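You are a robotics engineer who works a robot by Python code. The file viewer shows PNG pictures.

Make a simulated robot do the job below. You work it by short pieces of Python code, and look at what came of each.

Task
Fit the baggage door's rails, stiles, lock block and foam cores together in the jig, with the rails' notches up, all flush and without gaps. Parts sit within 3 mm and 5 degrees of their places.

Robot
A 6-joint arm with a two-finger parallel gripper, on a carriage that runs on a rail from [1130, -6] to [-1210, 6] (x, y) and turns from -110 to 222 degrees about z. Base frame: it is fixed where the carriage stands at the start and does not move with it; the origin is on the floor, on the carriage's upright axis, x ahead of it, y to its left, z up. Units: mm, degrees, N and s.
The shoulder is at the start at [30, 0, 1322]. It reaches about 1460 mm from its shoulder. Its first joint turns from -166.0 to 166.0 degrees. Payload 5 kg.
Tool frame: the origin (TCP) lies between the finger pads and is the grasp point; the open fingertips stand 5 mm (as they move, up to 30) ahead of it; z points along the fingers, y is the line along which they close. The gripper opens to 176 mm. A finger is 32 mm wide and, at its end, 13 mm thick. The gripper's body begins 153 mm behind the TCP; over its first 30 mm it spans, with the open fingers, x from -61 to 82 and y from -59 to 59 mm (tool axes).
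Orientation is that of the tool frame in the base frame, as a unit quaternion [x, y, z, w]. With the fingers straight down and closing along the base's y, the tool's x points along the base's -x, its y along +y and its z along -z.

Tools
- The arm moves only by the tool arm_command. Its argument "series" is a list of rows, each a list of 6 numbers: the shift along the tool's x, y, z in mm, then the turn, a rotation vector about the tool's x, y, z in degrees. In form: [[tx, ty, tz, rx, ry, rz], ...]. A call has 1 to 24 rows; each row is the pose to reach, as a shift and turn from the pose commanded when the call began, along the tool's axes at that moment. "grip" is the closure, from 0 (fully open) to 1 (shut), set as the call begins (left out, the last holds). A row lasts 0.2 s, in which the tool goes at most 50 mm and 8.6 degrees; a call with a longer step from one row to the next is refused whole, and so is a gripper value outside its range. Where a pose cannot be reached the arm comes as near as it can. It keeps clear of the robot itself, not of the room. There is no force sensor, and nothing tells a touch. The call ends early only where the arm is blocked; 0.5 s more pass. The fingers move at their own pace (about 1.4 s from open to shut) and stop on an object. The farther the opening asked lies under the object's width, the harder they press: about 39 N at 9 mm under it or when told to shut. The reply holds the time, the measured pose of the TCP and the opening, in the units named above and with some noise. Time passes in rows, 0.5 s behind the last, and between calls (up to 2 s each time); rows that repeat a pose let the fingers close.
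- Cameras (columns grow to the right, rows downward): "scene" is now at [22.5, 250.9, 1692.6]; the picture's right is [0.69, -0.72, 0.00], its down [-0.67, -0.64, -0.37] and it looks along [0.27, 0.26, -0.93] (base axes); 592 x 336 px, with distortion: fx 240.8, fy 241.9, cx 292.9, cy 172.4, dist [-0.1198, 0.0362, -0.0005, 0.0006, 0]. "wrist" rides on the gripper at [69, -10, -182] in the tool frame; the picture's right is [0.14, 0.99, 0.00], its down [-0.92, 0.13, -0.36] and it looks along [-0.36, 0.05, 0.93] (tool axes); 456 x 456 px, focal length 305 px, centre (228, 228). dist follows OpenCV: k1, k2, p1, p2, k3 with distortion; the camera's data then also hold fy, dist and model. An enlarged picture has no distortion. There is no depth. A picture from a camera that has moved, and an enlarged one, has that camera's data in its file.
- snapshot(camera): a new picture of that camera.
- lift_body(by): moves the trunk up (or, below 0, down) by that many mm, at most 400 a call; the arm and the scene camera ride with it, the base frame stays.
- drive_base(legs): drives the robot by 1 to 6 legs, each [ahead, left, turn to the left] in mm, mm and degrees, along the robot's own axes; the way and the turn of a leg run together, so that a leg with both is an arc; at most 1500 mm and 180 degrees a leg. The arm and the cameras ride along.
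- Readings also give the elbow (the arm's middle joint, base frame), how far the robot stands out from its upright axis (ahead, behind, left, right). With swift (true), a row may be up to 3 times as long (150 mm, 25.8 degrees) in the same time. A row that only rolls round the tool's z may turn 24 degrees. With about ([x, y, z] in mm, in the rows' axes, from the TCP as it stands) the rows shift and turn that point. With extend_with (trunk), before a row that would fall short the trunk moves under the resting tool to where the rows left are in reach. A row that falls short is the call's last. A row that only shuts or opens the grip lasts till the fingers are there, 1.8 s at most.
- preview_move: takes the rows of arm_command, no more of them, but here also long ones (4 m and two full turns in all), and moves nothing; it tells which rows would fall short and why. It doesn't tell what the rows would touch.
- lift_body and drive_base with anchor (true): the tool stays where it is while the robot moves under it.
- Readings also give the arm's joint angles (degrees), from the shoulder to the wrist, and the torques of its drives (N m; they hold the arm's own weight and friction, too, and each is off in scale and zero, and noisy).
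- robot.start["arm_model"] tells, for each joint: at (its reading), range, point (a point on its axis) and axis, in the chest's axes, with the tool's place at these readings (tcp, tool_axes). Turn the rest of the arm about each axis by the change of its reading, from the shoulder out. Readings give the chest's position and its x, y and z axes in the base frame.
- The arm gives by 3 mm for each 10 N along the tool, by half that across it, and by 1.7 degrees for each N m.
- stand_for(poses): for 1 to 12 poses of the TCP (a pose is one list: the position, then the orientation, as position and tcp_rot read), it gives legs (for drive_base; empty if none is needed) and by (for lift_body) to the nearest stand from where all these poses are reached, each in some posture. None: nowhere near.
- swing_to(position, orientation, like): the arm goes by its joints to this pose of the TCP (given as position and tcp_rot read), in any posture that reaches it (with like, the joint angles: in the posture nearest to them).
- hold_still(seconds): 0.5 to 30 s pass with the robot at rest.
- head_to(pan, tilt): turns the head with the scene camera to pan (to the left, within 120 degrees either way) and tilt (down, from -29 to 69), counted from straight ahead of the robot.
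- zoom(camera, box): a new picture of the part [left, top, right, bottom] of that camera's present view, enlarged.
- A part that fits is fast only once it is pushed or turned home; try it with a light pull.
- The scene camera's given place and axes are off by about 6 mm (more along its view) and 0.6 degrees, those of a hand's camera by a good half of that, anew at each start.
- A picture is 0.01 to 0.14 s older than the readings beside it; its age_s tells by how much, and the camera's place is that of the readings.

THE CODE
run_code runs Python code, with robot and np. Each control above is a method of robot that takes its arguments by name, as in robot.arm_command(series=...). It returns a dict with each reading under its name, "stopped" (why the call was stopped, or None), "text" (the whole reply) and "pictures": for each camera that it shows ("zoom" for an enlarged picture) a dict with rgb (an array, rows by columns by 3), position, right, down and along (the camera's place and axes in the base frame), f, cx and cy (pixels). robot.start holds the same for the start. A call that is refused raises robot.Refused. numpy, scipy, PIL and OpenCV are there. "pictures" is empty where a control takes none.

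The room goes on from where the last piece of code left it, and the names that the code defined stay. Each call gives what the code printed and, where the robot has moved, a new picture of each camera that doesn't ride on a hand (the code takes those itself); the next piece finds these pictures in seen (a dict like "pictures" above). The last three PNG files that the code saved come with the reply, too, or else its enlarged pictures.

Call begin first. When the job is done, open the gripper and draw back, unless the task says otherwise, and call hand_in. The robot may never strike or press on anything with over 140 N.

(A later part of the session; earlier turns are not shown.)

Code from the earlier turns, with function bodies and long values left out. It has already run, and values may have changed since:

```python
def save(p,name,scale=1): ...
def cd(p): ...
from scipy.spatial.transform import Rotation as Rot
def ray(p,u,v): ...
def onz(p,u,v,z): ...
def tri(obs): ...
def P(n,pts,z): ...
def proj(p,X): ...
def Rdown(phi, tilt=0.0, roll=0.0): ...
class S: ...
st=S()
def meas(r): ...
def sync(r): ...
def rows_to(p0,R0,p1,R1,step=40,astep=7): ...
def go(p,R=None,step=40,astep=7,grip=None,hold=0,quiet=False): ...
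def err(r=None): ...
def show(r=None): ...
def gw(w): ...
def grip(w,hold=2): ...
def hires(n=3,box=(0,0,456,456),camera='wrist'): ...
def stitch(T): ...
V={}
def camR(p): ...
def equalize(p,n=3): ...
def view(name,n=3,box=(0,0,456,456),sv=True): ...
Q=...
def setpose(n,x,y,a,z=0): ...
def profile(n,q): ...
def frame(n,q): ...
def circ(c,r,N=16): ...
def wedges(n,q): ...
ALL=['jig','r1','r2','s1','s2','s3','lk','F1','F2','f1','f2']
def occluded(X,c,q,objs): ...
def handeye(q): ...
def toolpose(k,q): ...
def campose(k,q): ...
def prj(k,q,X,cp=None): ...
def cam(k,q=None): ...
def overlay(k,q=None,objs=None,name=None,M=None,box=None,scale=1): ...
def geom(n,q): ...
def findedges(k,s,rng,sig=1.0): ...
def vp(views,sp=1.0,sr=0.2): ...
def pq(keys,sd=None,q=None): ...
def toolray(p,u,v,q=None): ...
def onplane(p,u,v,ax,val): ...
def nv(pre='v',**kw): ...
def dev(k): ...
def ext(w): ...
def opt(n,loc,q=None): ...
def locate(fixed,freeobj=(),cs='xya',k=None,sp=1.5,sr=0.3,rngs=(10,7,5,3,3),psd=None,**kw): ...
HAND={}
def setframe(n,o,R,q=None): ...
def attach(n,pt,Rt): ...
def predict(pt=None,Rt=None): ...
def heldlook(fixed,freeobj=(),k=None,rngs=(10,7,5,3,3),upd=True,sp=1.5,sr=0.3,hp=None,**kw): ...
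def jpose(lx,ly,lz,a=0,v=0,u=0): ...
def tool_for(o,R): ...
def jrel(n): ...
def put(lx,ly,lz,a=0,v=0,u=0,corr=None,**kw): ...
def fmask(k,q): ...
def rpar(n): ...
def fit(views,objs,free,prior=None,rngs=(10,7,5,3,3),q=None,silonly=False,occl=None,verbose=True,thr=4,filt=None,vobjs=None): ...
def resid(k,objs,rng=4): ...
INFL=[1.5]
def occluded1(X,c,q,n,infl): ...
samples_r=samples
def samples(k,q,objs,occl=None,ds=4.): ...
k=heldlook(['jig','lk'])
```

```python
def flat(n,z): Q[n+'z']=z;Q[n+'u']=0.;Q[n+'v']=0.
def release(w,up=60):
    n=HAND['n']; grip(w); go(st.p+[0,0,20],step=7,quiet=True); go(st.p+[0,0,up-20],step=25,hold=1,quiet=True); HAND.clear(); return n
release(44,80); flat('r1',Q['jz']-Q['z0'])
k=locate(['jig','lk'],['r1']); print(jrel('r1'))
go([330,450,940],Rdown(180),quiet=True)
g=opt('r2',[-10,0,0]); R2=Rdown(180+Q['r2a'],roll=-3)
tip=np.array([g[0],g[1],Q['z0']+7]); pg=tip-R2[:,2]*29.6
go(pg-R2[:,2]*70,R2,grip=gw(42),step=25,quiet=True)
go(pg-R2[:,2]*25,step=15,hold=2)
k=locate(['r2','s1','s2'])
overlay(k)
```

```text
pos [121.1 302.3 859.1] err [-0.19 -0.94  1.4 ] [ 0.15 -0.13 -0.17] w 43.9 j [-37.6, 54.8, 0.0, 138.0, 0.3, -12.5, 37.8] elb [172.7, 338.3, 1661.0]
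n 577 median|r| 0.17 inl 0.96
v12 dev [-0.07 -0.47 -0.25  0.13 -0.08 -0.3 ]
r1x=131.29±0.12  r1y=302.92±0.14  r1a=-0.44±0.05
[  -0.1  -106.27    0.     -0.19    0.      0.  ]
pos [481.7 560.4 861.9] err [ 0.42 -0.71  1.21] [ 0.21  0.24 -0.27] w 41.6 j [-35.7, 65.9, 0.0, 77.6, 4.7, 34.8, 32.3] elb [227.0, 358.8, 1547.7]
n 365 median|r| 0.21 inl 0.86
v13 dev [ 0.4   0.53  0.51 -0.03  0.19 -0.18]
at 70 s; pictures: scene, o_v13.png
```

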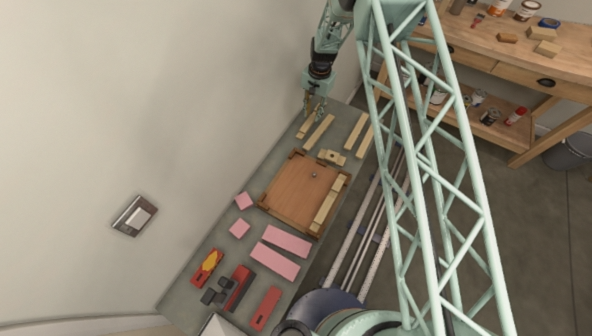

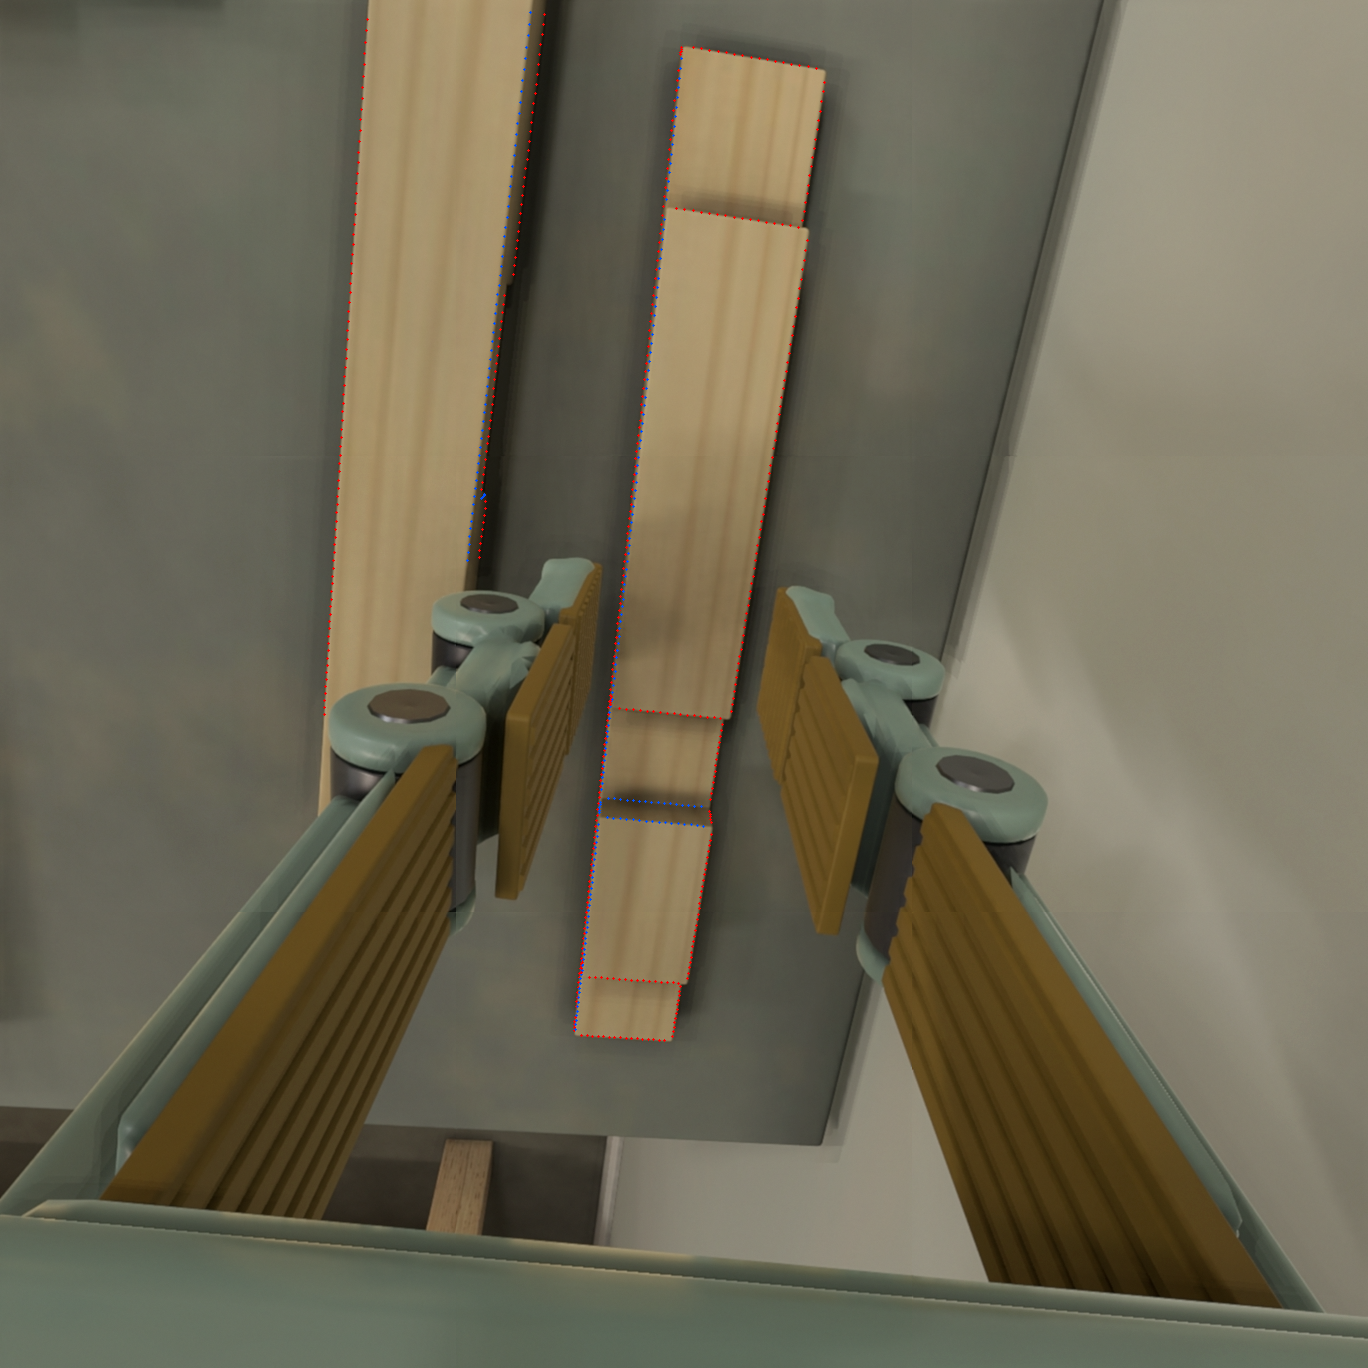

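```python
go(pg-[0.4,0.5,0.4],step=8,hold=1)
k=locate(['r2','s1'])
attach('r2',*toolpose(k,Q))
grip(20)
# the pads square the rail up
HAND['R']=Rdown(180).T.copy(); HAND['t'][1]=0
go(st.p+[0,-2,15],step=5,quiet=True)
go(st.p+[0,-25,50],Rdown(180+Q['r2a']),step=15,hold=1)
k=heldlook(['s1','s2','s3','lk'])
CORR=np.array([0.3,0,0,0,0,-0.15])
put(0,104,50,step=25,quiet=True)
put(0,104,19,step=10,hold=2)
k=heldlook(['jig','lk','s1','r1']); print(jrel('r2'))
overlay(k)
```

```text
pos [481.7 561.6 835.8] err [ 0.81 -0.32  0.47] [ 0.21  0.24 -0.27] w 41.6 j [-35.7, 67.8, 0.0, 76.9, 4.8, 33.7, 32.2] elb [230.8, 365.5, 1525.0]
n 355 median|r| 0.24 inl 0.87
v14 dev [ 0.34  0.41  0.35 -0.06  0.23 -0.19]
pos [481.7 561.7 835.7] err [ 0.81 -0.22  0.37] [ 0.21  0.24 -0.16] w 32.3 j [-35.8, 67.7, 0.0, 76.9, 4.8, 33.7, 32.2] elb [230.8, 365.5, 1525.0]
pos [480.8 534.3 900.5] err [-0.09 -0.62  0.17] [ 0.    0.23 -0.05] w 32.3 j [-35.3, 62.9, 0.0, 79.4, 0.2, 37.9, 35.5] elb [218.6, 347.4, 1578.5]
n 278 median|r| 0.33 inl 0.98
n 158 median|r| 0.38 inl 0.93
v15 dev [-0.22 -0.36 -1.37 -0.03  0.24 -0.04]
r2x=490.26±0.06  r2y=534.28±0.12  r2z=63.21±0.16  r2a=-0.19±0.03  r2v=0.04±0.11  r2u=-1.00±0.35
  in hand [-9.74 -0.21 36.54] [ 0.14 -0.2  -0.97]
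pos [123.6 513.3 875.9] err [1.22 0.45 0.66] [ 0.06 -0.21  0.01] w 32.3 j [-52.1, 53.5, 0.0, 120.8, 8.0, 4.8, 44.2] elb [67.7, 433.5, 1673.0]
n 162 median|r| 0.41 inl 0.96
n 220 median|r| 0.45 inl 0.98
v16 dev [ 0.74  0.35  0.01  0.09 -0.2   0.1 ]
r2x=132.88±0.06  r2y=513.41±0.05  r2z=39.61±0.15  r2a=-0.02±0.02  r2v=-0.19±0.09  r2u=-0.97±0.22
  in hand [-9.76 -0.43 36.47] [ 0.12 -0.2  -2.03]
[  0.59 104.23  19.1    0.23  -0.19  -0.97]
at 80 s; pictures: scene, o_v16.png
```

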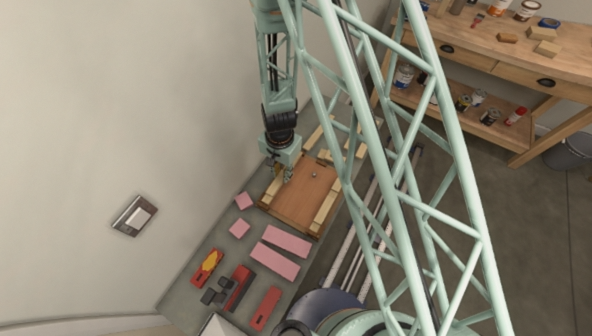

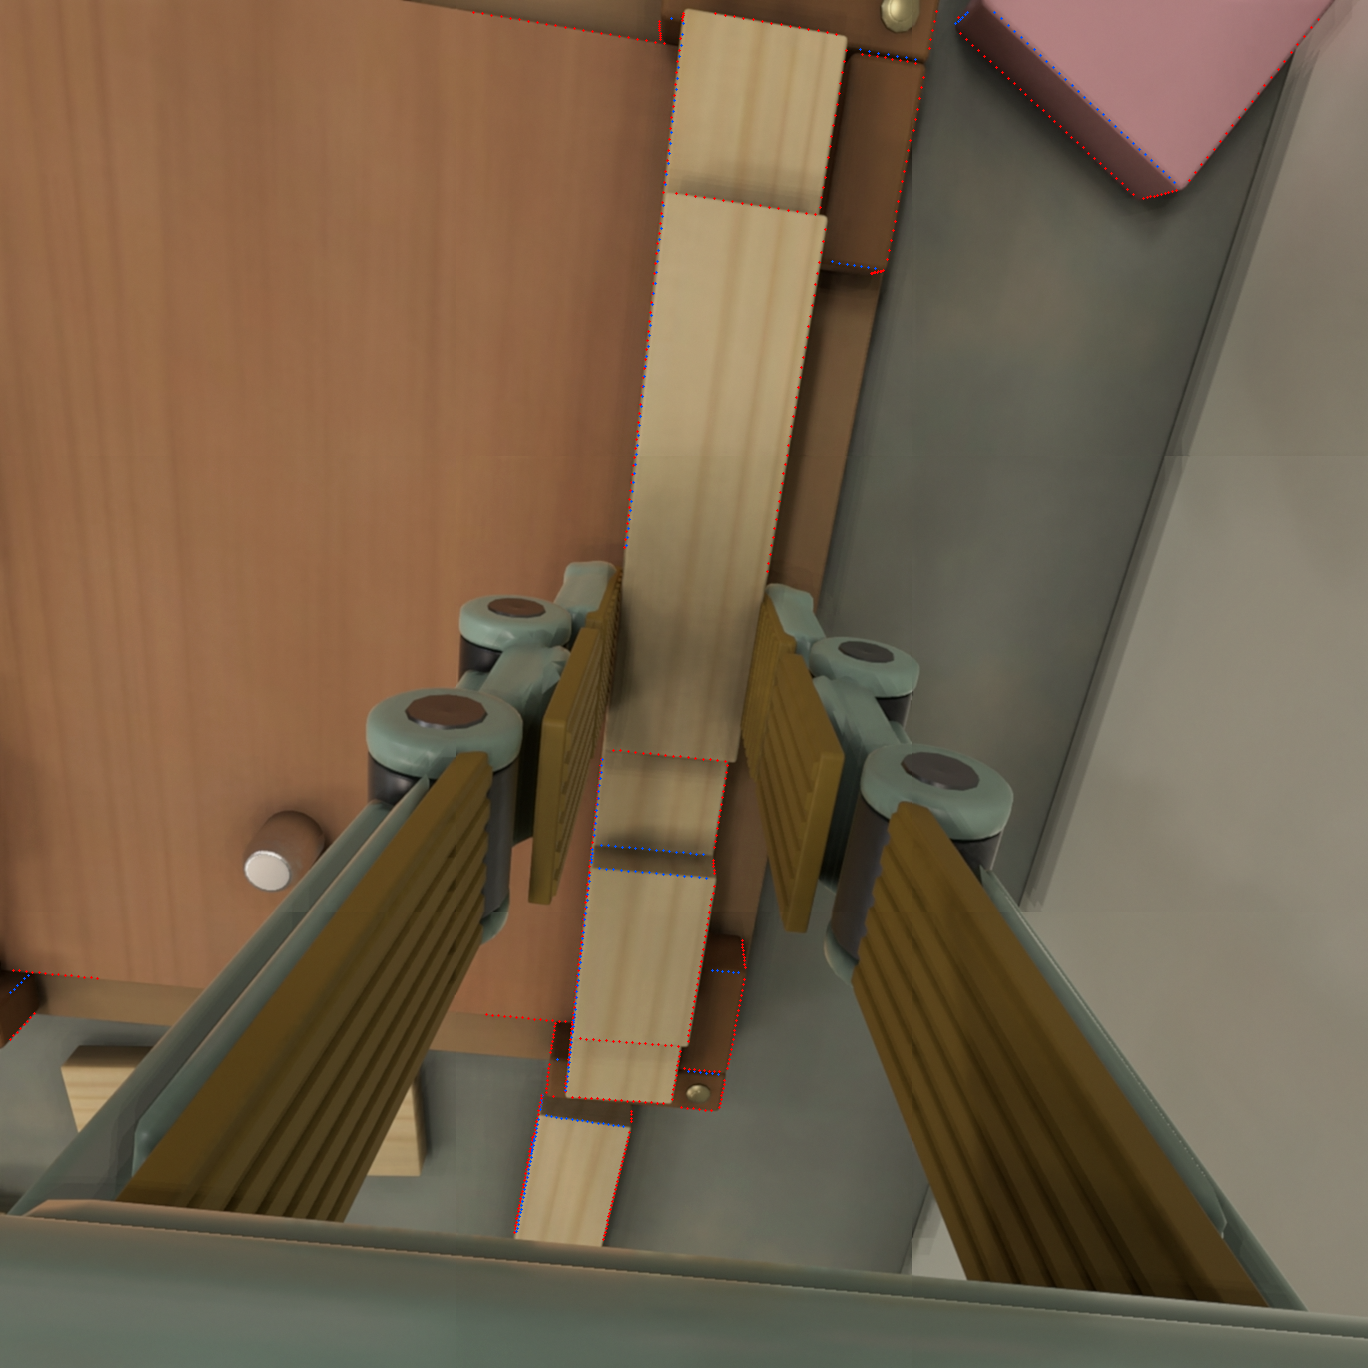

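```python
def noedgeon(k,n,s):
    # drop the far edge of faces seen nearly edge-on: it merges with the near one
    E,Nn,B=geom(n,Q);o,Ro=frame(n,Q);Nw=Nn@Ro.T;c,_=campose(k,Q);vd=c-s['X'];vd/=np.linalg.norm(vd,axis=1)[:,None]
    f=np.stack([(Nw[s['I'],0]*vd).sum(1),(Nw[s['I'],1]*vd).sum(1)],1)
    return np.where(f.max(1)<0.10,0.,1.)
for i in range(2):
    k=heldlook(['jig','lk','s1','r1'],k='v16',hp=dict(x=2,y=2,z=1,a=1,v=1,u=3),filt=noedgeon); print(jrel('r2'))
resid('v16',['r2'])
```

```text
n 134 median|r| 0.28 inl 0.95
n 162 median|r| 0.23 inl 0.83
v16 dev [ 0.89  0.27  0.19  0.15 -0.1   0.14]
r2x=132.97±0.06  r2y=513.22±0.12  r2z=39.78±0.15  r2a=0.05±0.03  r2v=-0.08±0.09  r2u=-1.78±0.42
  in hand [-9.77 -0.6  36.46] [ 0.15 -0.18 -2.9 ]
[  0.67 104.03  19.28   0.3   -0.08  -1.78]
n 136 median|r| 0.29 inl 0.93
n 162 median|r| 0.22 inl 0.83
v16 dev [ 0.89  0.27  0.19  0.15 -0.1   0.14]
r2x=132.97±0.06  r2y=513.21±0.12  r2z=39.78±0.15  r2a=0.05±0.03  r2v=-0.08±0.09  r2u=-1.79±0.42
  in hand [-9.77 -0.6  36.46] [ 0.15 -0.18 -2.91]
[  0.68 104.02  19.28   0.3   -0.08  -1.79]
r2 0 sil 54 uv [617. 614.] off -0.43 sd 0.48 g 32
r2 6 int 8 uv [ 570. 1055.] off -1.18 sd 0.26 g 55
r2 7 sil 6 uv [ 677. 1073.] off -0.05 sd 0.13 g 48
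r2 8 sil 8 uv [ 619. 1101.] off 0.07 sd 0.10 g 47
r2 12 int 13 uv [582. 956.] off -1.83 sd 0.13 g 34
r2 13 sil 13 uv [702. 966.] off 0.17 sd 0.12 g 50
r2 14 sil 8 uv [ 630. 1043.] off -0.48 sd 0.67 g 7
r2 17 int 8 uv [654. 874.] off -0.57 sd 0.06 g 26
r2 18 int 6 uv [598. 803.] off -1.44 sd 0.07 g 32
r2 19 sil 7 uv [721. 807.] off 0.03 sd 0.04 g 43
r2 20 int 8 uv [653. 850.] off 0.27 sd 0.18 g 14
r2 24 int 17 uv [645. 379.] off -1.68 sd 0.24 g 29
r2 25 sil 18 uv [796. 409.] off 0.09 sd 0.10 g 52
r2 26 sil 8 uv [670. 756.] off -0.10 sd 0.13 g 15
r2 29 sil 8 uv [747. 204.] off 0.03 sd 0.13 g 31
r2 30 int 8 uv [674. 105.] off -1.01 sd 0.24 g 37
r2 31 sil 8 uv [833. 131.] off 0.02 sd 0.06 g 60
r2 35 sil 7 uv [777.  24.] off -0.00 sd 0.03 g 55
at 80 s; pictures: none, as the robot has not moved
```

```python
HP=dict(x=0.5,y=0.5,z=0.5,a=0.3,v=0.5,u=0.3)
def servo(tgt,fixed,n_it=3,tol=(0.2,0.3,0.1),gain=0.8,step=3,freeobj=(),upd=True):
    global CORR
    for i in range(n_it):
        put(*tgt,step=step,hold=2,quiet=True)
        k=heldlook(fixed,freeobj,filt=noedgeon,hp=HP,upd=upd); j=jrel(HAND['n']); e=j-np.r_[tgt,np.zeros(6-len(tgt))]; e[3]=(e[3]+180)%360-180
        print('   rel',j,'err',e)
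        if abs(e[0])<tol[0] and abs(e[1])<tol[1] and abs(e[3])<tol[2]: break
        if i<n_it-1: CORR=CORR+gain*np.array([e[0],e[1],0,0,0,e[3]])
    return k
CORR=np.array([0.85,0.25,0.2,0.1,-0.1,0.1])
k=servo((0,104,18),['jig','lk','s1','r1'],tol=(0.25,1,0.2))
print(CORR)
```

```text
n 141 median|r| 0.21 inl 0.93
n 161 median|r| 0.21 inl 0.84
v17 dev [ 0.47  0.82 -0.36 -0.19  0.16  0.1 ]
r2x=131.72±0.06  r2y=513.59±0.08  r2z=37.88±0.14  r2a=-0.25±0.03  r2v=0.27±0.09  r2u=-0.28±0.24
  in hand [-9.74 -0.59 36.47] [ 0.15 -0.17 -2.89]
   rel [ -0.58 104.39  17.38  -0.     0.27  -0.28] err [-0.58  0.39 -0.62 -0.    0.27 -0.28]
n 141 median|r| 0.22 inl 0.92
n 161 median|r| 0.24 inl 0.84
v18 dev [ 0.76  0.48 -0.44 -0.11  0.11  0.11]
r2x=132.53±0.06  r2y=512.98±0.08  r2z=37.82±0.14  r2a=-0.24±0.03  r2v=0.21±0.09  r2u=-0.20±0.24
  in hand [-9.74 -0.59 36.47] [ 0.15 -0.17 -2.88]
   rel [  0.24 103.79  17.32   0.01   0.21  -0.2 ] err [ 0.24 -0.21 -0.68  0.01  0.21 -0.2 ]
[ 0.39  0.57  0.2   0.1  -0.1   0.1 ]
at 82 s; pictures: scene, 312_zoom.png, 313_zoom.png, 314_zoom.png
```

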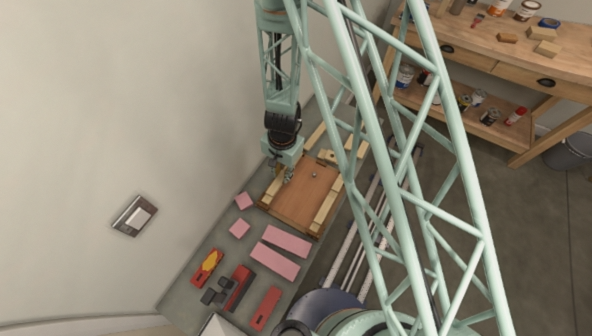

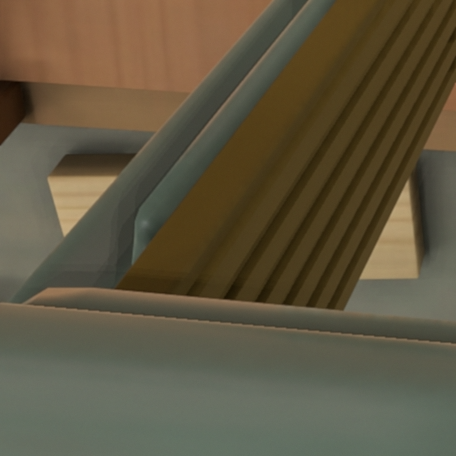

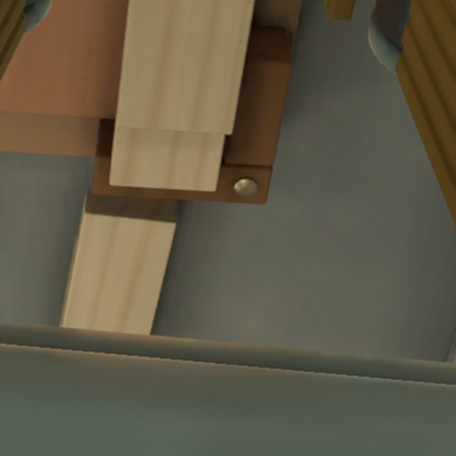

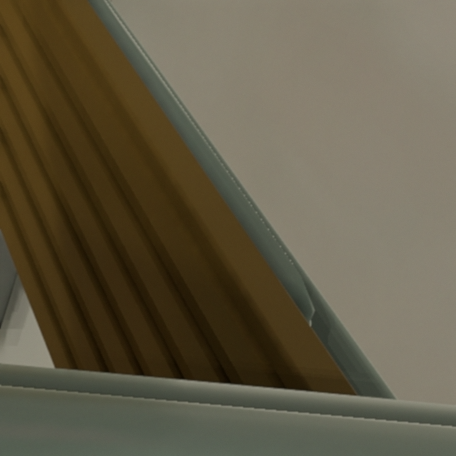

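```python
CORR=np.array([0.55,0.5,-0.3,0.0,0.1,0.1])
put(0,104,13,step=2,hold=2,quiet=True)
k=heldlook(['jig','lk','s1','r1'],filt=noedgeon,hp=HP); j=jrel('r2'); print(j)
if j[2]<14.3 and abs(j[4])<0.6:
    put(0,104.5,1.5,step=3,hold=1,quiet=True)
    put(0,106.5,1.0,step=1.5,hold=1,quiet=True)
    put(0,106.5,-0.5,step=1.5,hold=2)
    k=heldlook(['jig','lk','s1','r1'],filt=noedgeon,hp=HP); print(jrel('r2'))
overlay(k)
```

```text
n 135 median|r| 0.22 inl 0.93
n 161 median|r| 0.23 inl 0.85
v19 dev [ 0.45 -0.05 -0.07 -0.11  0.04  0.07]
r2x=132.23±0.06  r2y=512.57±0.08  r2z=33.74±0.14  r2a=-0.27±0.03  r2v=-0.06±0.09  r2u=-0.11±0.24
  in hand [-9.74 -0.58 36.47] [ 0.15 -0.17 -2.88]
[ -0.06 103.38  13.24  -0.03  -0.06  -0.11]
pos [122.8 513.8 857.9] err [ 0.68 -0.2   1.94] [-0.02  0.04  0.15] w 32.3 j [-51.6, 55.1, 0.0, 121.3, 54.7, 2.3, -2.8] elb [76.4, 439.5, 1657.8]
n 140 median|r| 0.21 inl 0.95
n 162 median|r| 0.42 inl 0.96
v20 dev [ 0.37  0.45  1.04 -0.01 -0.1   0.11]
r2x=132.65±0.06  r2y=515.53±0.09  r2z=21.53±0.14  r2a=-0.26±0.04  r2v=-0.16±0.09  r2u=-0.09±0.25
  in hand [-10.14  -0.68  36.31] [ 0.12 -0.14 -2.96]
[  0.35 106.34   1.03  -0.02  -0.16  -0.09]
at 86 s; pictures: scene, o_v20.png
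```

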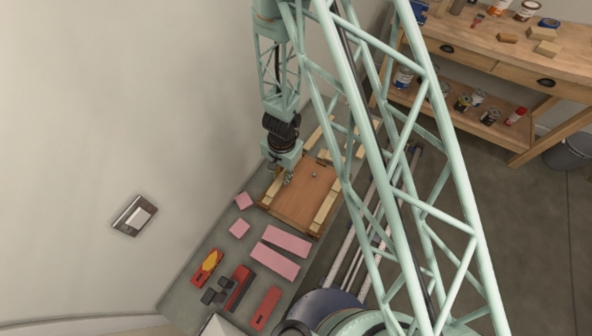

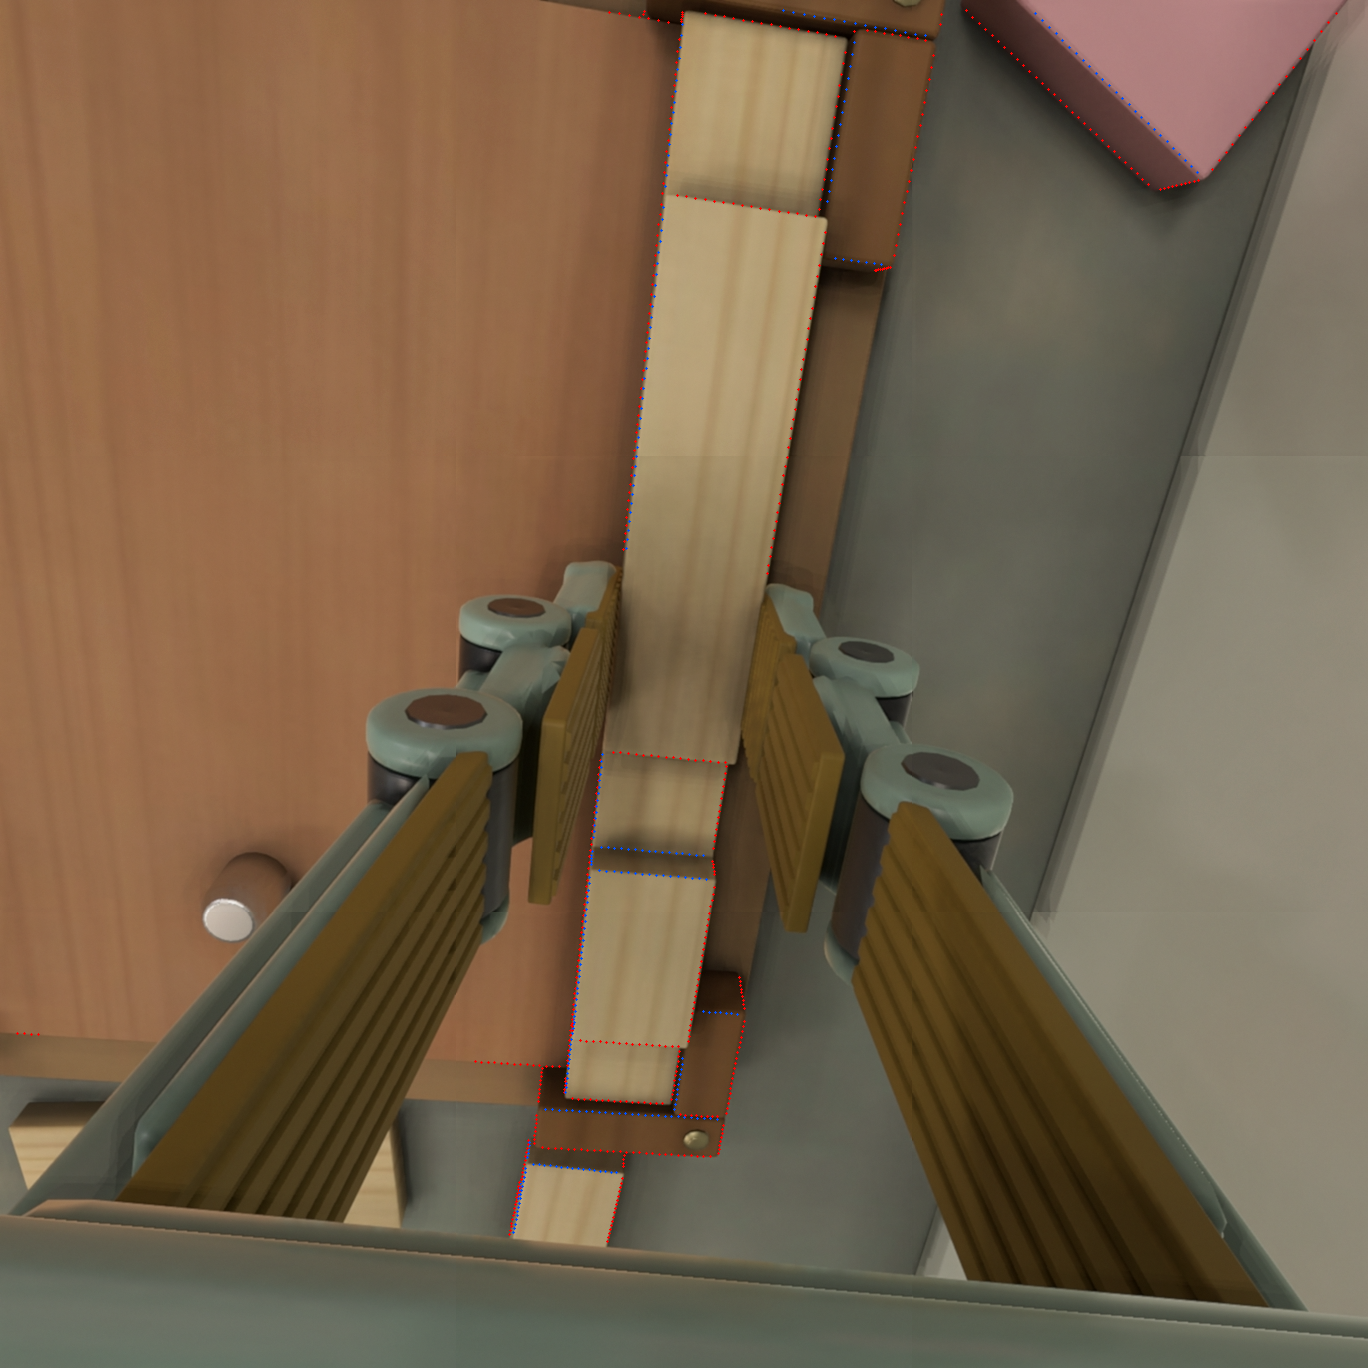

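```python
release(44,70); flat('r2',Q['jz']-Q['z0'])
go([120,420,960],Rdown(180),grip=0,step=25,hold=2)
k=locate(['jig','lk','s1','s2','s3'],['r1','r2'],cs='xyazv',filt=noedgeon); print(jrel('r1'),jrel('r2'))
overlay(k)
```

```text
pos [122.4 513.4 857. ] err [ 0.28 -0.6   1.04] [-0.13  0.05 -0.08] w 44.2 j [-51.6, 55.2, 0.0, 121.3, 55.2, 2.3, -3.2] elb [77.6, 440.1, 1655.8]
pos [120.6 420.1 959.5] err [ 0.6  0.1 -0.5] [ 0.11 -0.11  0.11] w 175.8 j [-47.0, 44.1, 0.0, 130.8, 0.1, 4.9, 46.8] elb [59.7, 356.1, 1756.0]
n 1372 median|r| 0.19 inl 0.98
v21 dev [ 0.02 -0.44 -0.55  0.38 -0.1  -0.03]
r1x=131.24±0.09  r1y=302.91±0.12  r1a=-0.42±0.06  r1z=20.82±0.29  r1v=-0.06±0.16  r2x=132.61±0.10  r2y=514.82±0.13  r2a=-0.35±0.07  r2z=20.76±0.30  r2v=-0.01±0.16
[  -0.15 -106.28    0.32   -0.17   -0.06    0.  ] [  0.31 105.63   0.26  -0.1   -0.01   0.  ]
at 91 s; pictures: scene, o_v21.png
```

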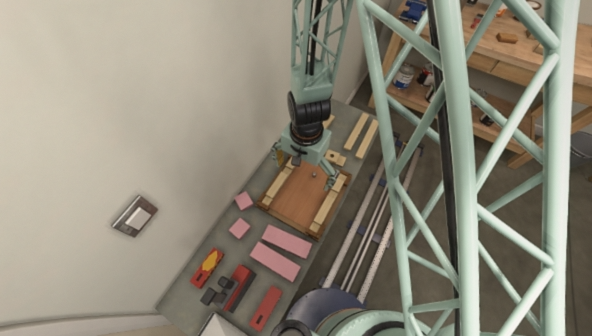

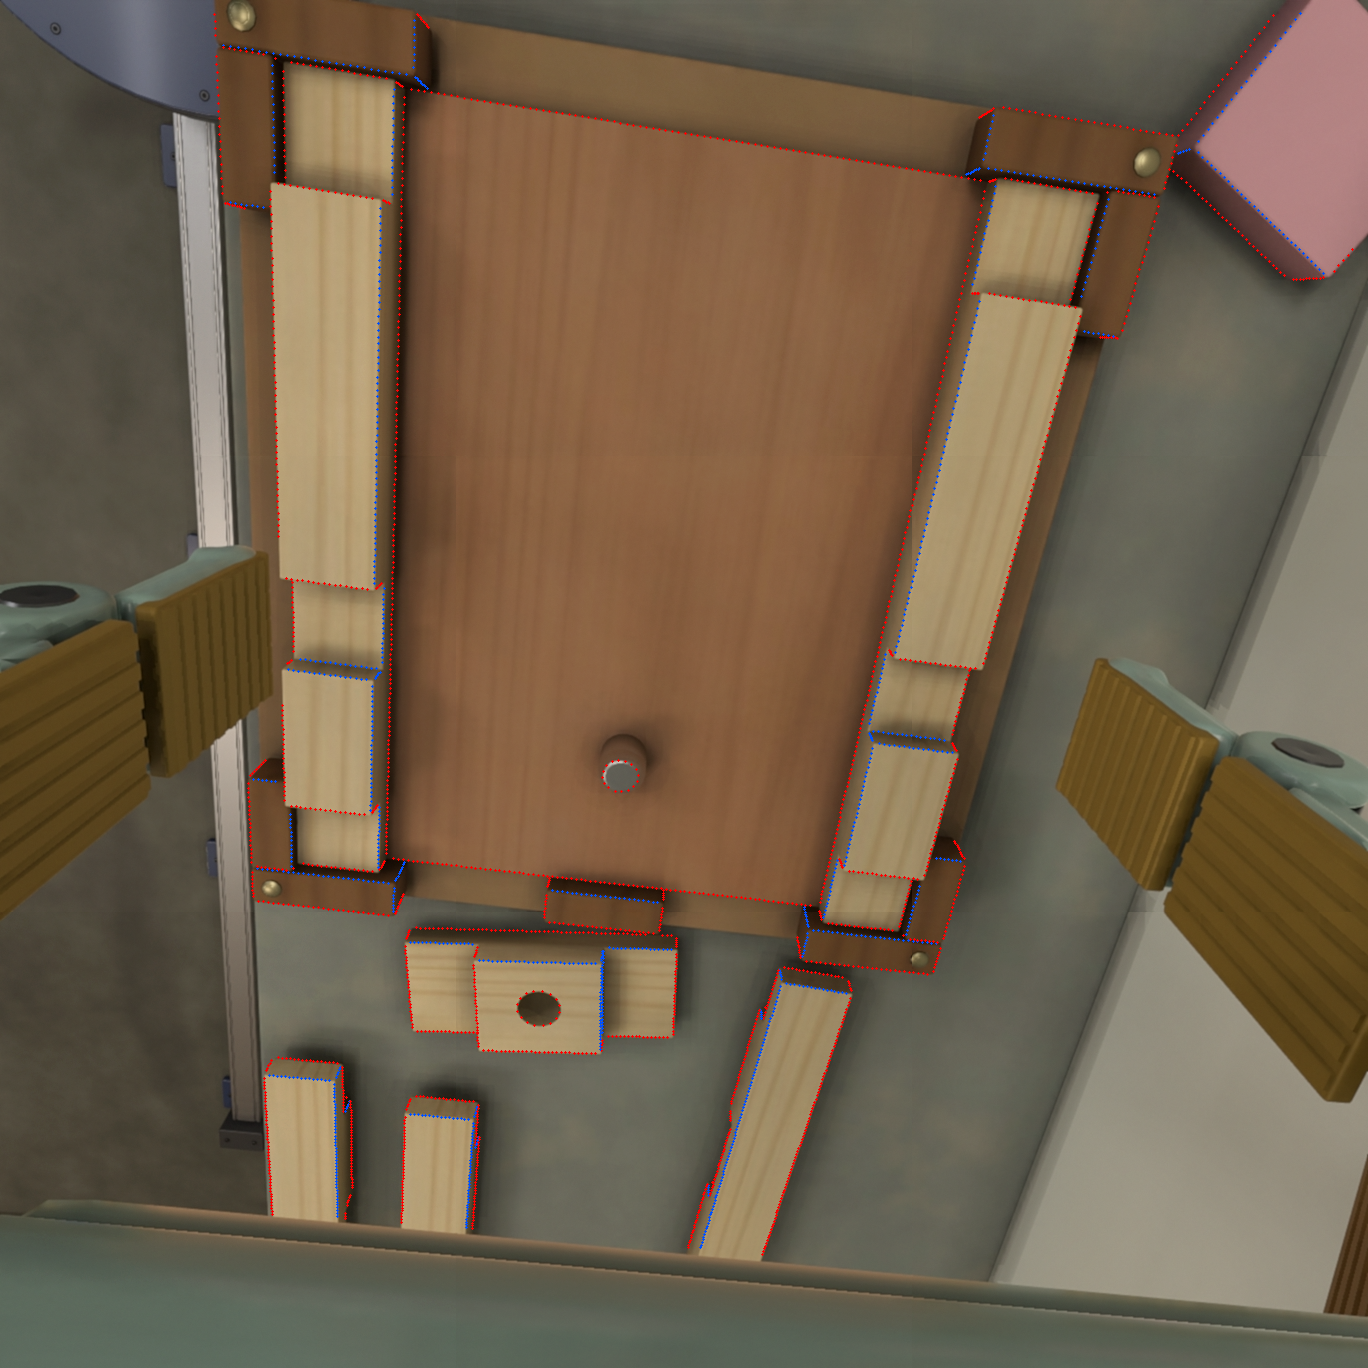

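```python
flat('r1',Q['jz']-Q['z0']);flat('r2',Q['jz']-Q['z0'])
go([260,400,1090],Rdown(180),grip=gw(60),quiet=True)
r=robot.drive_base(legs=[[-150,0,0]]); print(r['stopped'],r['robot x, y, heading'])
r=robot.lift_body(by=-120); print(r['text']); sync(r)
robot.head_to(pan=35,tilt=48)
def register(fixed,poses):
    ks=[]
    for p,phi in poses:
        go(p,Rdown(phi),step=25,hold=2,quiet=True)
        ks.append(locate(fixed,sp=3,sr=0.5,rngs=(16,12,8,5,3,3),filt=noedgeon))
    d=np.mean([dev(k) for k in ks],0); print('mean dev',d)
    st.p=st.p+d[:3]; st.R=Rot.from_rotvec(d[3:],degrees=True).as_matrix()@st.R
    return ks
FIX=['jig','r1','r2','lk','s1','s2','s3']
ks=register(FIX,[([130,410,950],180),([200,400,940],225),([180,400,950],270)])
show(); overlay(ks[-1])
```

```text
None [-448.7, 4.0, 0.2]
time: 95.8
position: [112.3, 399.5, 969.4]
tcp_rot: [0.001, 1.0, -0.001, -0.001]
grip_width: 59.9
joint angles: [-36.9, 35.7, 0.0, 118.1, 0.0, 26.3, 37.2]
joint torques: [1.28, -53.17, -0.38, -12.67, -0.01, 0.13, 0.2]
elbow: [-85.4, 253.3, 1707.2]
trunk travel left (down, up): [-169.0, 181.0]
robot x, y, heading: [-450.3, 3.5, -0.0]
stands out: [1810.0, 991.0, 468.0, 247.0]
chest position: [-448.6, 1.6, 1205.4]
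chest axes: [[1.0, -0.0006, -0.0001], [0.0006, 1.0, -0.0001], [0.0001, 0.0001, 1.0]]
head pan, tilt: [29.9, 59.9]
n 906 median|r| 0.23 inl 0.97
v22 dev [-0.43  1.19 -0.75 -0.31  0.47 -0.29]
n 743 median|r| 0.32 inl 0.98
v23 dev [-1.5   0.58  0.15 -0.13  0.09 -0.08]
n 788 median|r| 0.28 inl 0.95
v24 dev [-1.03  0.59  0.09 -0.2  -0.24 -0.22]
mean dev [-0.98  0.79 -0.17 -0.22  0.11 -0.2 ]
pos [179.8 401.5 949.8] err [ 0.78  0.71 -0.03] [ 0.05 -0.27 -0.13] w 59.9 j [-33.8, 39.9, 0.0, 111.1, -0.4, 28.9, -55.6] elb [-45.9, 253.4, 1672.5]
at 102 s; pictures: scene, o_v24.png
```

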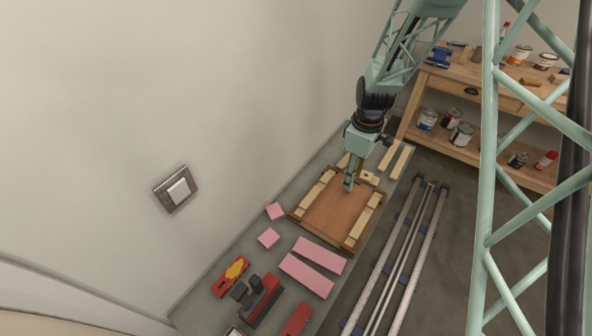

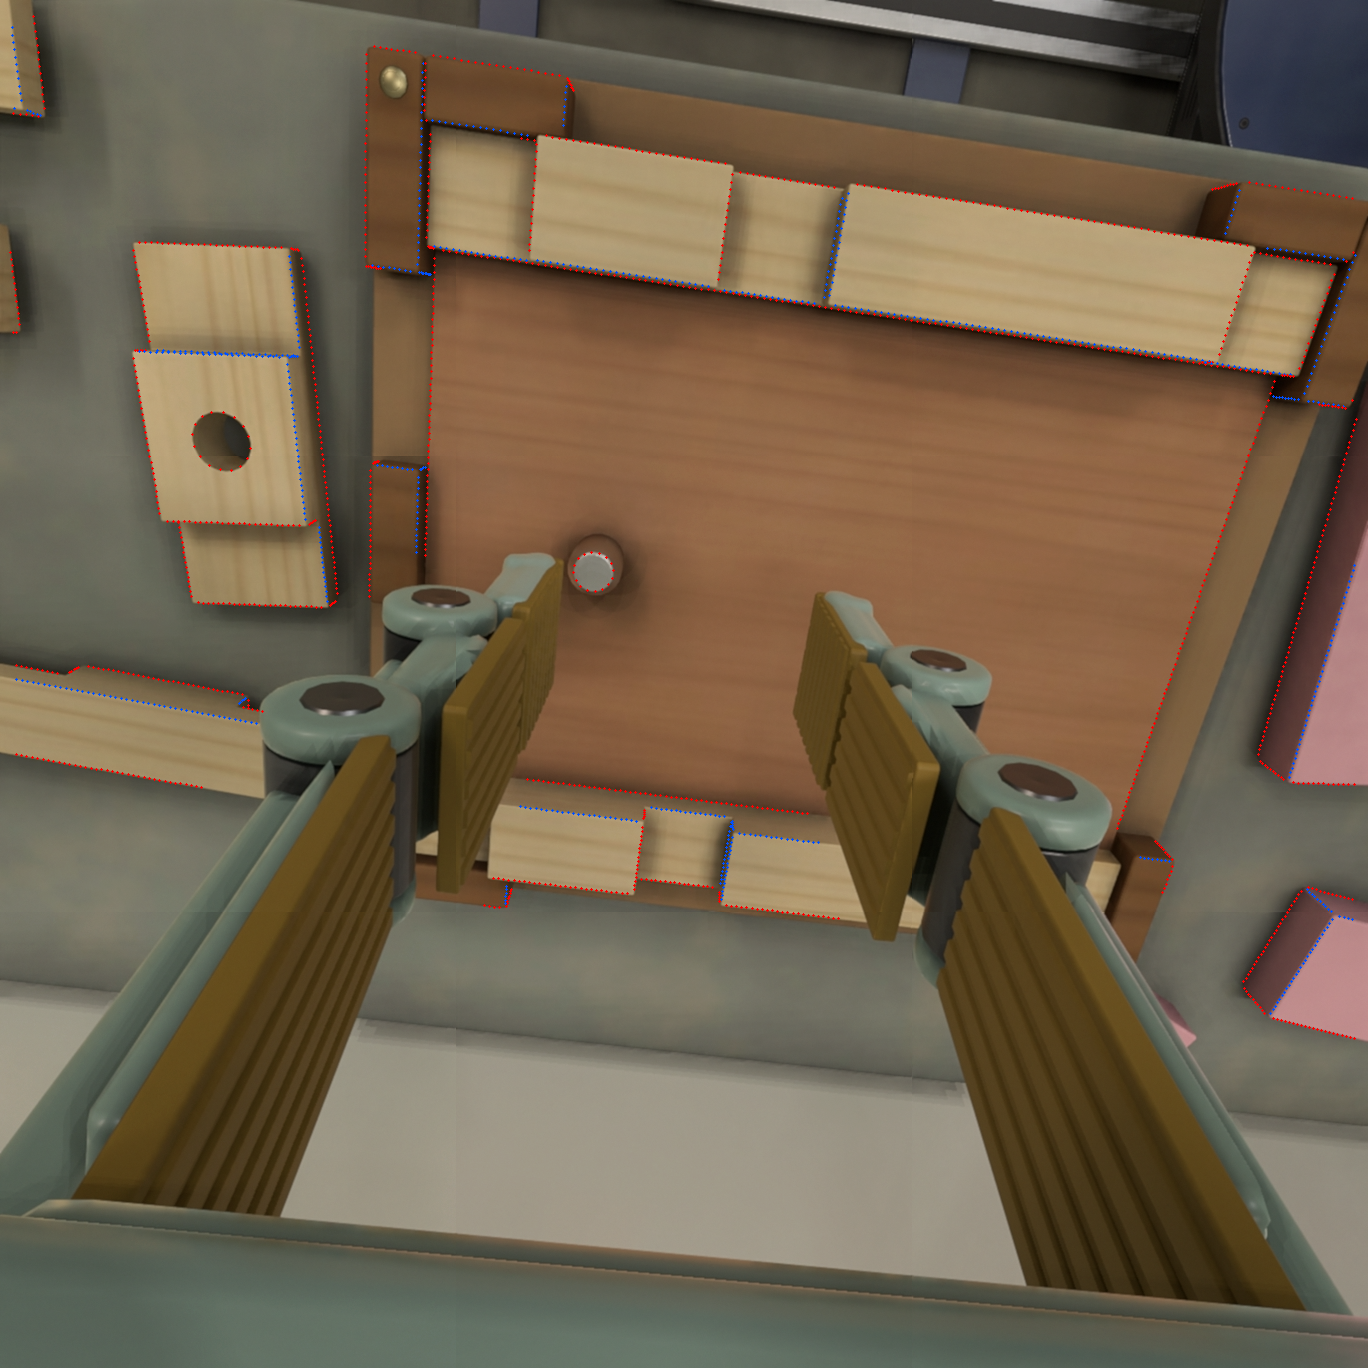

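```python
def jp(lx,ly,lz): return jpose(lx,ly,lz)[0]
def jR(phi,**kw): return Rdown(phi+Q['ja'],**kw)
for sg in (1,-1):
    go(jp(-4,sg*106,29.4+50),jR(180),grip=gw(44),step=25,quiet=True)
    go(jp(-4,sg*106,29.4+9),step=12,hold=1,quiet=True)
    go(jp(-4,sg*111,29.4+9),step=3,quiet=True)
    go(jp(-4,sg*113.9,29.4+9),step=1,hold=2)
    k=locate(['jig','lk','s1'],['r1' if sg<0 else 'r2'],filt=noedgeon); print(jrel('r1'),jrel('r2'))
    go(jp(-4,sg*107,29.4+9),step=3,quiet=True)
    go(jp(-4,sg*107,29.4+50),step=15,quiet=True)
go([120,420,960],Rdown(180),grip=0,step=25,hold=2)
k=locate(['jig','lk','s1','s2','s3'],['r1','r2'],filt=noedgeon); print(jrel('r1'),jrel('r2'))
overlay(k)
```

```text
pos [129.8 521.8 859.9] err [ 1.47 -1.31  1.83] [-0.11  0.    0.02] w 44.2 j [-43.6, 48.6, 0.0, 106.5, -0.1, 25.0, 43.8] elb [-42.2, 357.9, 1597.1]
n 283 median|r| 0.15 inl 0.93
v25 dev [ 0.17 -0.98  0.36 -0.04  0.05  0.06]
r2x=132.90±0.30  r2y=515.73±0.11  r2a=-0.23±0.04
[  -0.15 -106.28    0.     -0.17    0.      0.  ] [  0.59 106.55   0.     0.02   0.     0.  ]
pos [126.9 296.3 858.7] err [-0.45  0.99  0.63] [ 0.23 -0.12  0.02] w 44.2 j [-28.2, 43.7, 0.0, 124.7, 1.0, 11.4, 27.4] elb [7.6, 229.1, 1644.3]
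n 347 median|r| 0.32 inl 0.96
v26 dev [ 0.15  0.62 -0.8   0.28 -0.08  0.05]
r1x=131.35±0.16  r1y=302.27±0.12  r1a=-0.17±0.05
[  -0.04 -106.93    0.      0.07    0.      0.  ] [  0.59 106.55   0.     0.02   0.     0.  ]
pos [120.1 418.7 960.6] err [ 0.1 -1.3  0.6] [ 0.11 -0.11  0.  ] w 176.0 j [-37.7, 37.3, 0.0, 115.9, 0.2, 26.7, 37.5] elb [-80.5, 267.1, 1692.3]
n 1369 median|r| 0.22 inl 0.98
v27 dev [-0.25 -0.18  0.03 -0.05  0.03 -0.1 ]
r1x=131.33±0.09  r1y=302.52±0.10  r1a=-0.29±0.04  r2x=132.71±0.09  r2y=515.98±0.10  r2a=-0.24±0.04
[  -0.05 -106.67    0.     -0.04    0.      0.  ] [  0.41 106.79   0.     0.01   0.     0.  ]
at 120 s; pictures: scene, o_v27.png
```

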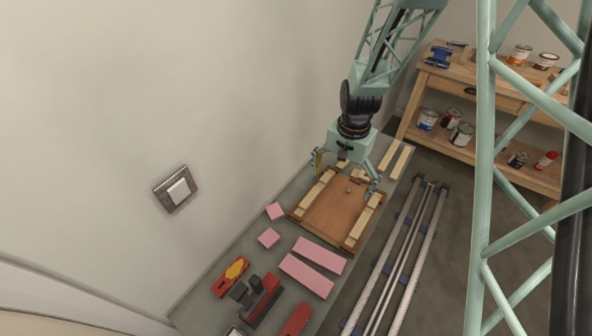

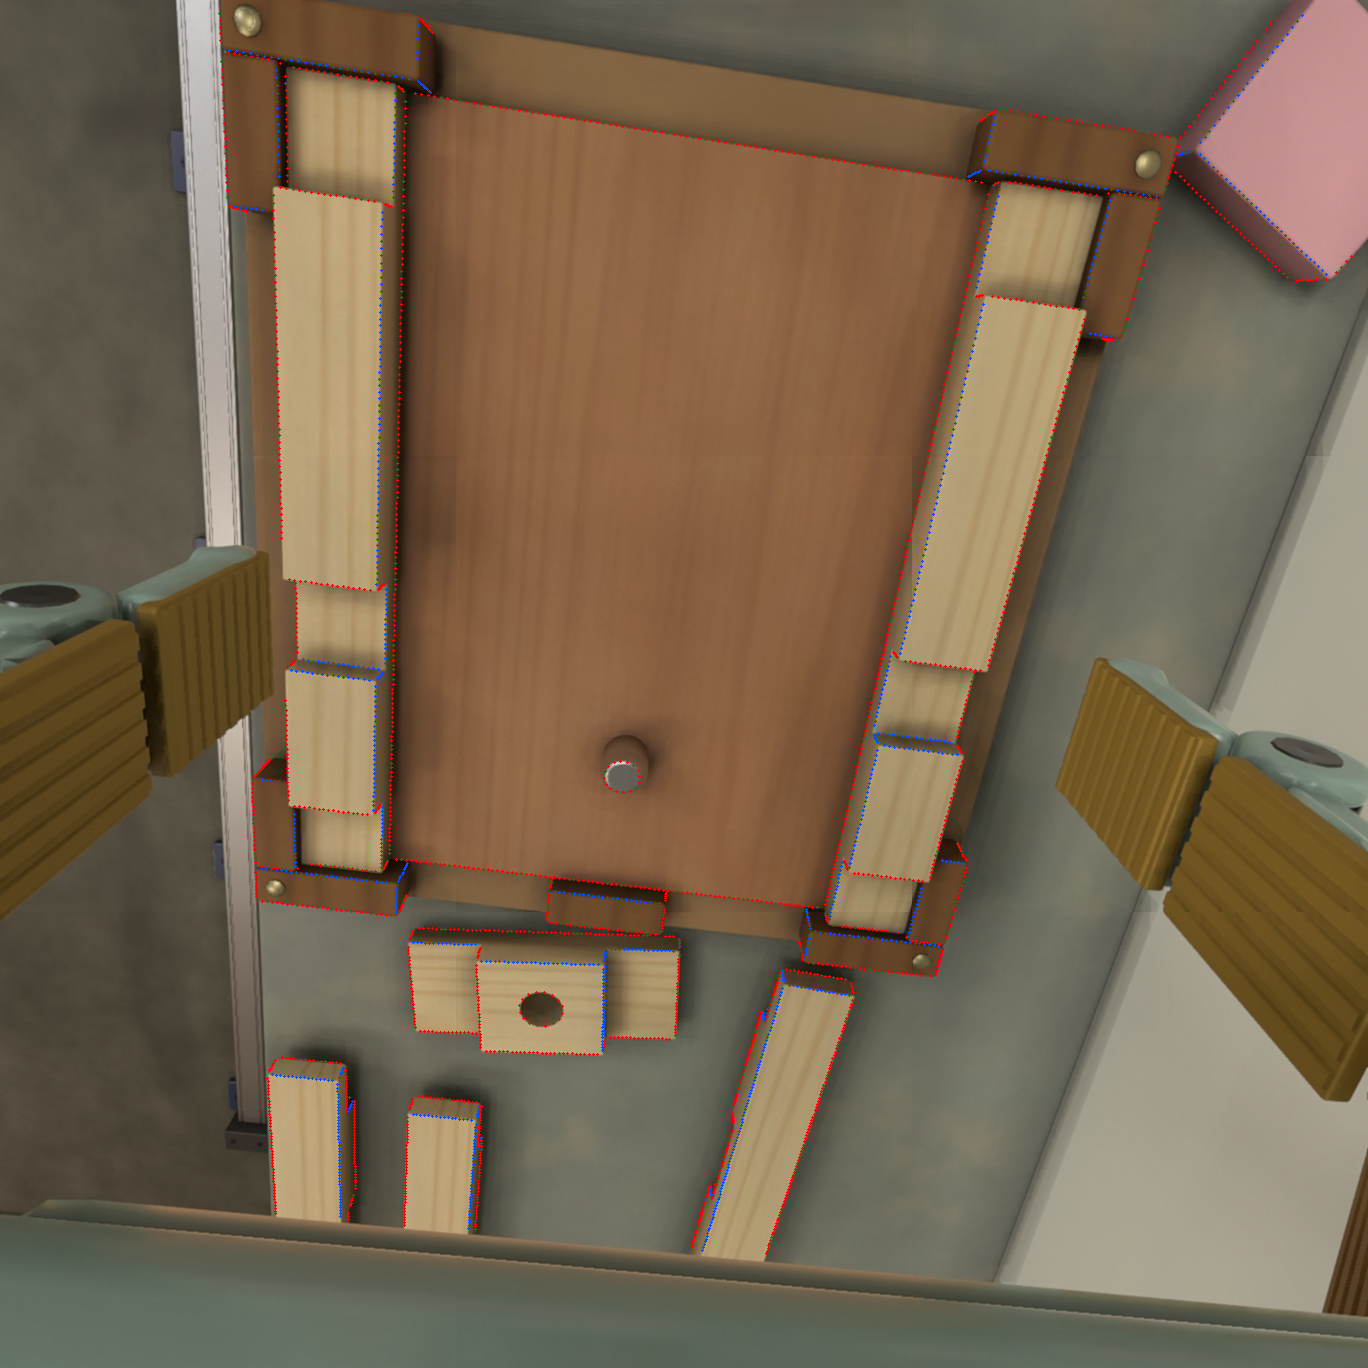

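```python
p=V['v5']
for u,v in [(458,622),(568,622),(514,608),(564,572),(365,728),(442,711)]: print(onplane(p,u,v,0,17.5))
def hover(n,loc,depth,w,dphi=180,up=25,fixed=(),off=(0,0,0)):
    g=opt(n,loc); T=Q['TF'] if n[0] in 'Ff' else Q['T']
    pg=np.array([g[0],g[1],Q['z0']+Q[n+'z']+T-depth+ext(w-6)])+off; R=Rdown(Q[n+'a']+dphi)
    go([pg[0],pg[1],max(pg[2]+70,min(st.p[2],930))],R,grip=gw(w),step=30,quiet=True)
    go(pg+[0,0,up],step=15,hold=2)
    k=locate(list(fixed),[n],filt=noedgeon)
    g=opt(n,loc); pg=np.array([g[0],g[1],pg[2]])+[off[0],off[1],0]; d=dev(k)
    return k,pg-d[:3],Rdown(Q[n+'a']+dphi)
k,pg,Rg=hover('lk',[0,0,0],11.5,57,fixed=['jig','r1','r2','s1','s2','s3'],off=(1.2,0,0))
print(pg); overlay(k)
```

```text
[ 17.5  -42.04 -28.83]
[ 17.5  -23.53 -21.17]
[ 17.5  -34.23 -16.97]
[ 17.5  -28.38  12.61]
[ 17.5  -43.63 -74.42]
[ 17.5  -35.65 -66.41]
pos [337.4 384.7 865.9] err [ 0.32 -0.61  2.24] [ 0.09 -0.24  0.12] w 57.0 j [-26.9, 52.8, 0.0, 92.9, 0.1, 34.1, -68.7] elb [66.1, 247.2, 1563.9]
n 580 median|r| 0.44 inl 0.93
v28 dev [ 0.15  0.07  1.24 -0.09 -0.09  0.17]
lkx=335.93±0.07  lky=385.43±0.08  lka=95.39±0.09
[336.98 385.36 837.43]
at 124 s; pictures: scene, o_v28.png
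```

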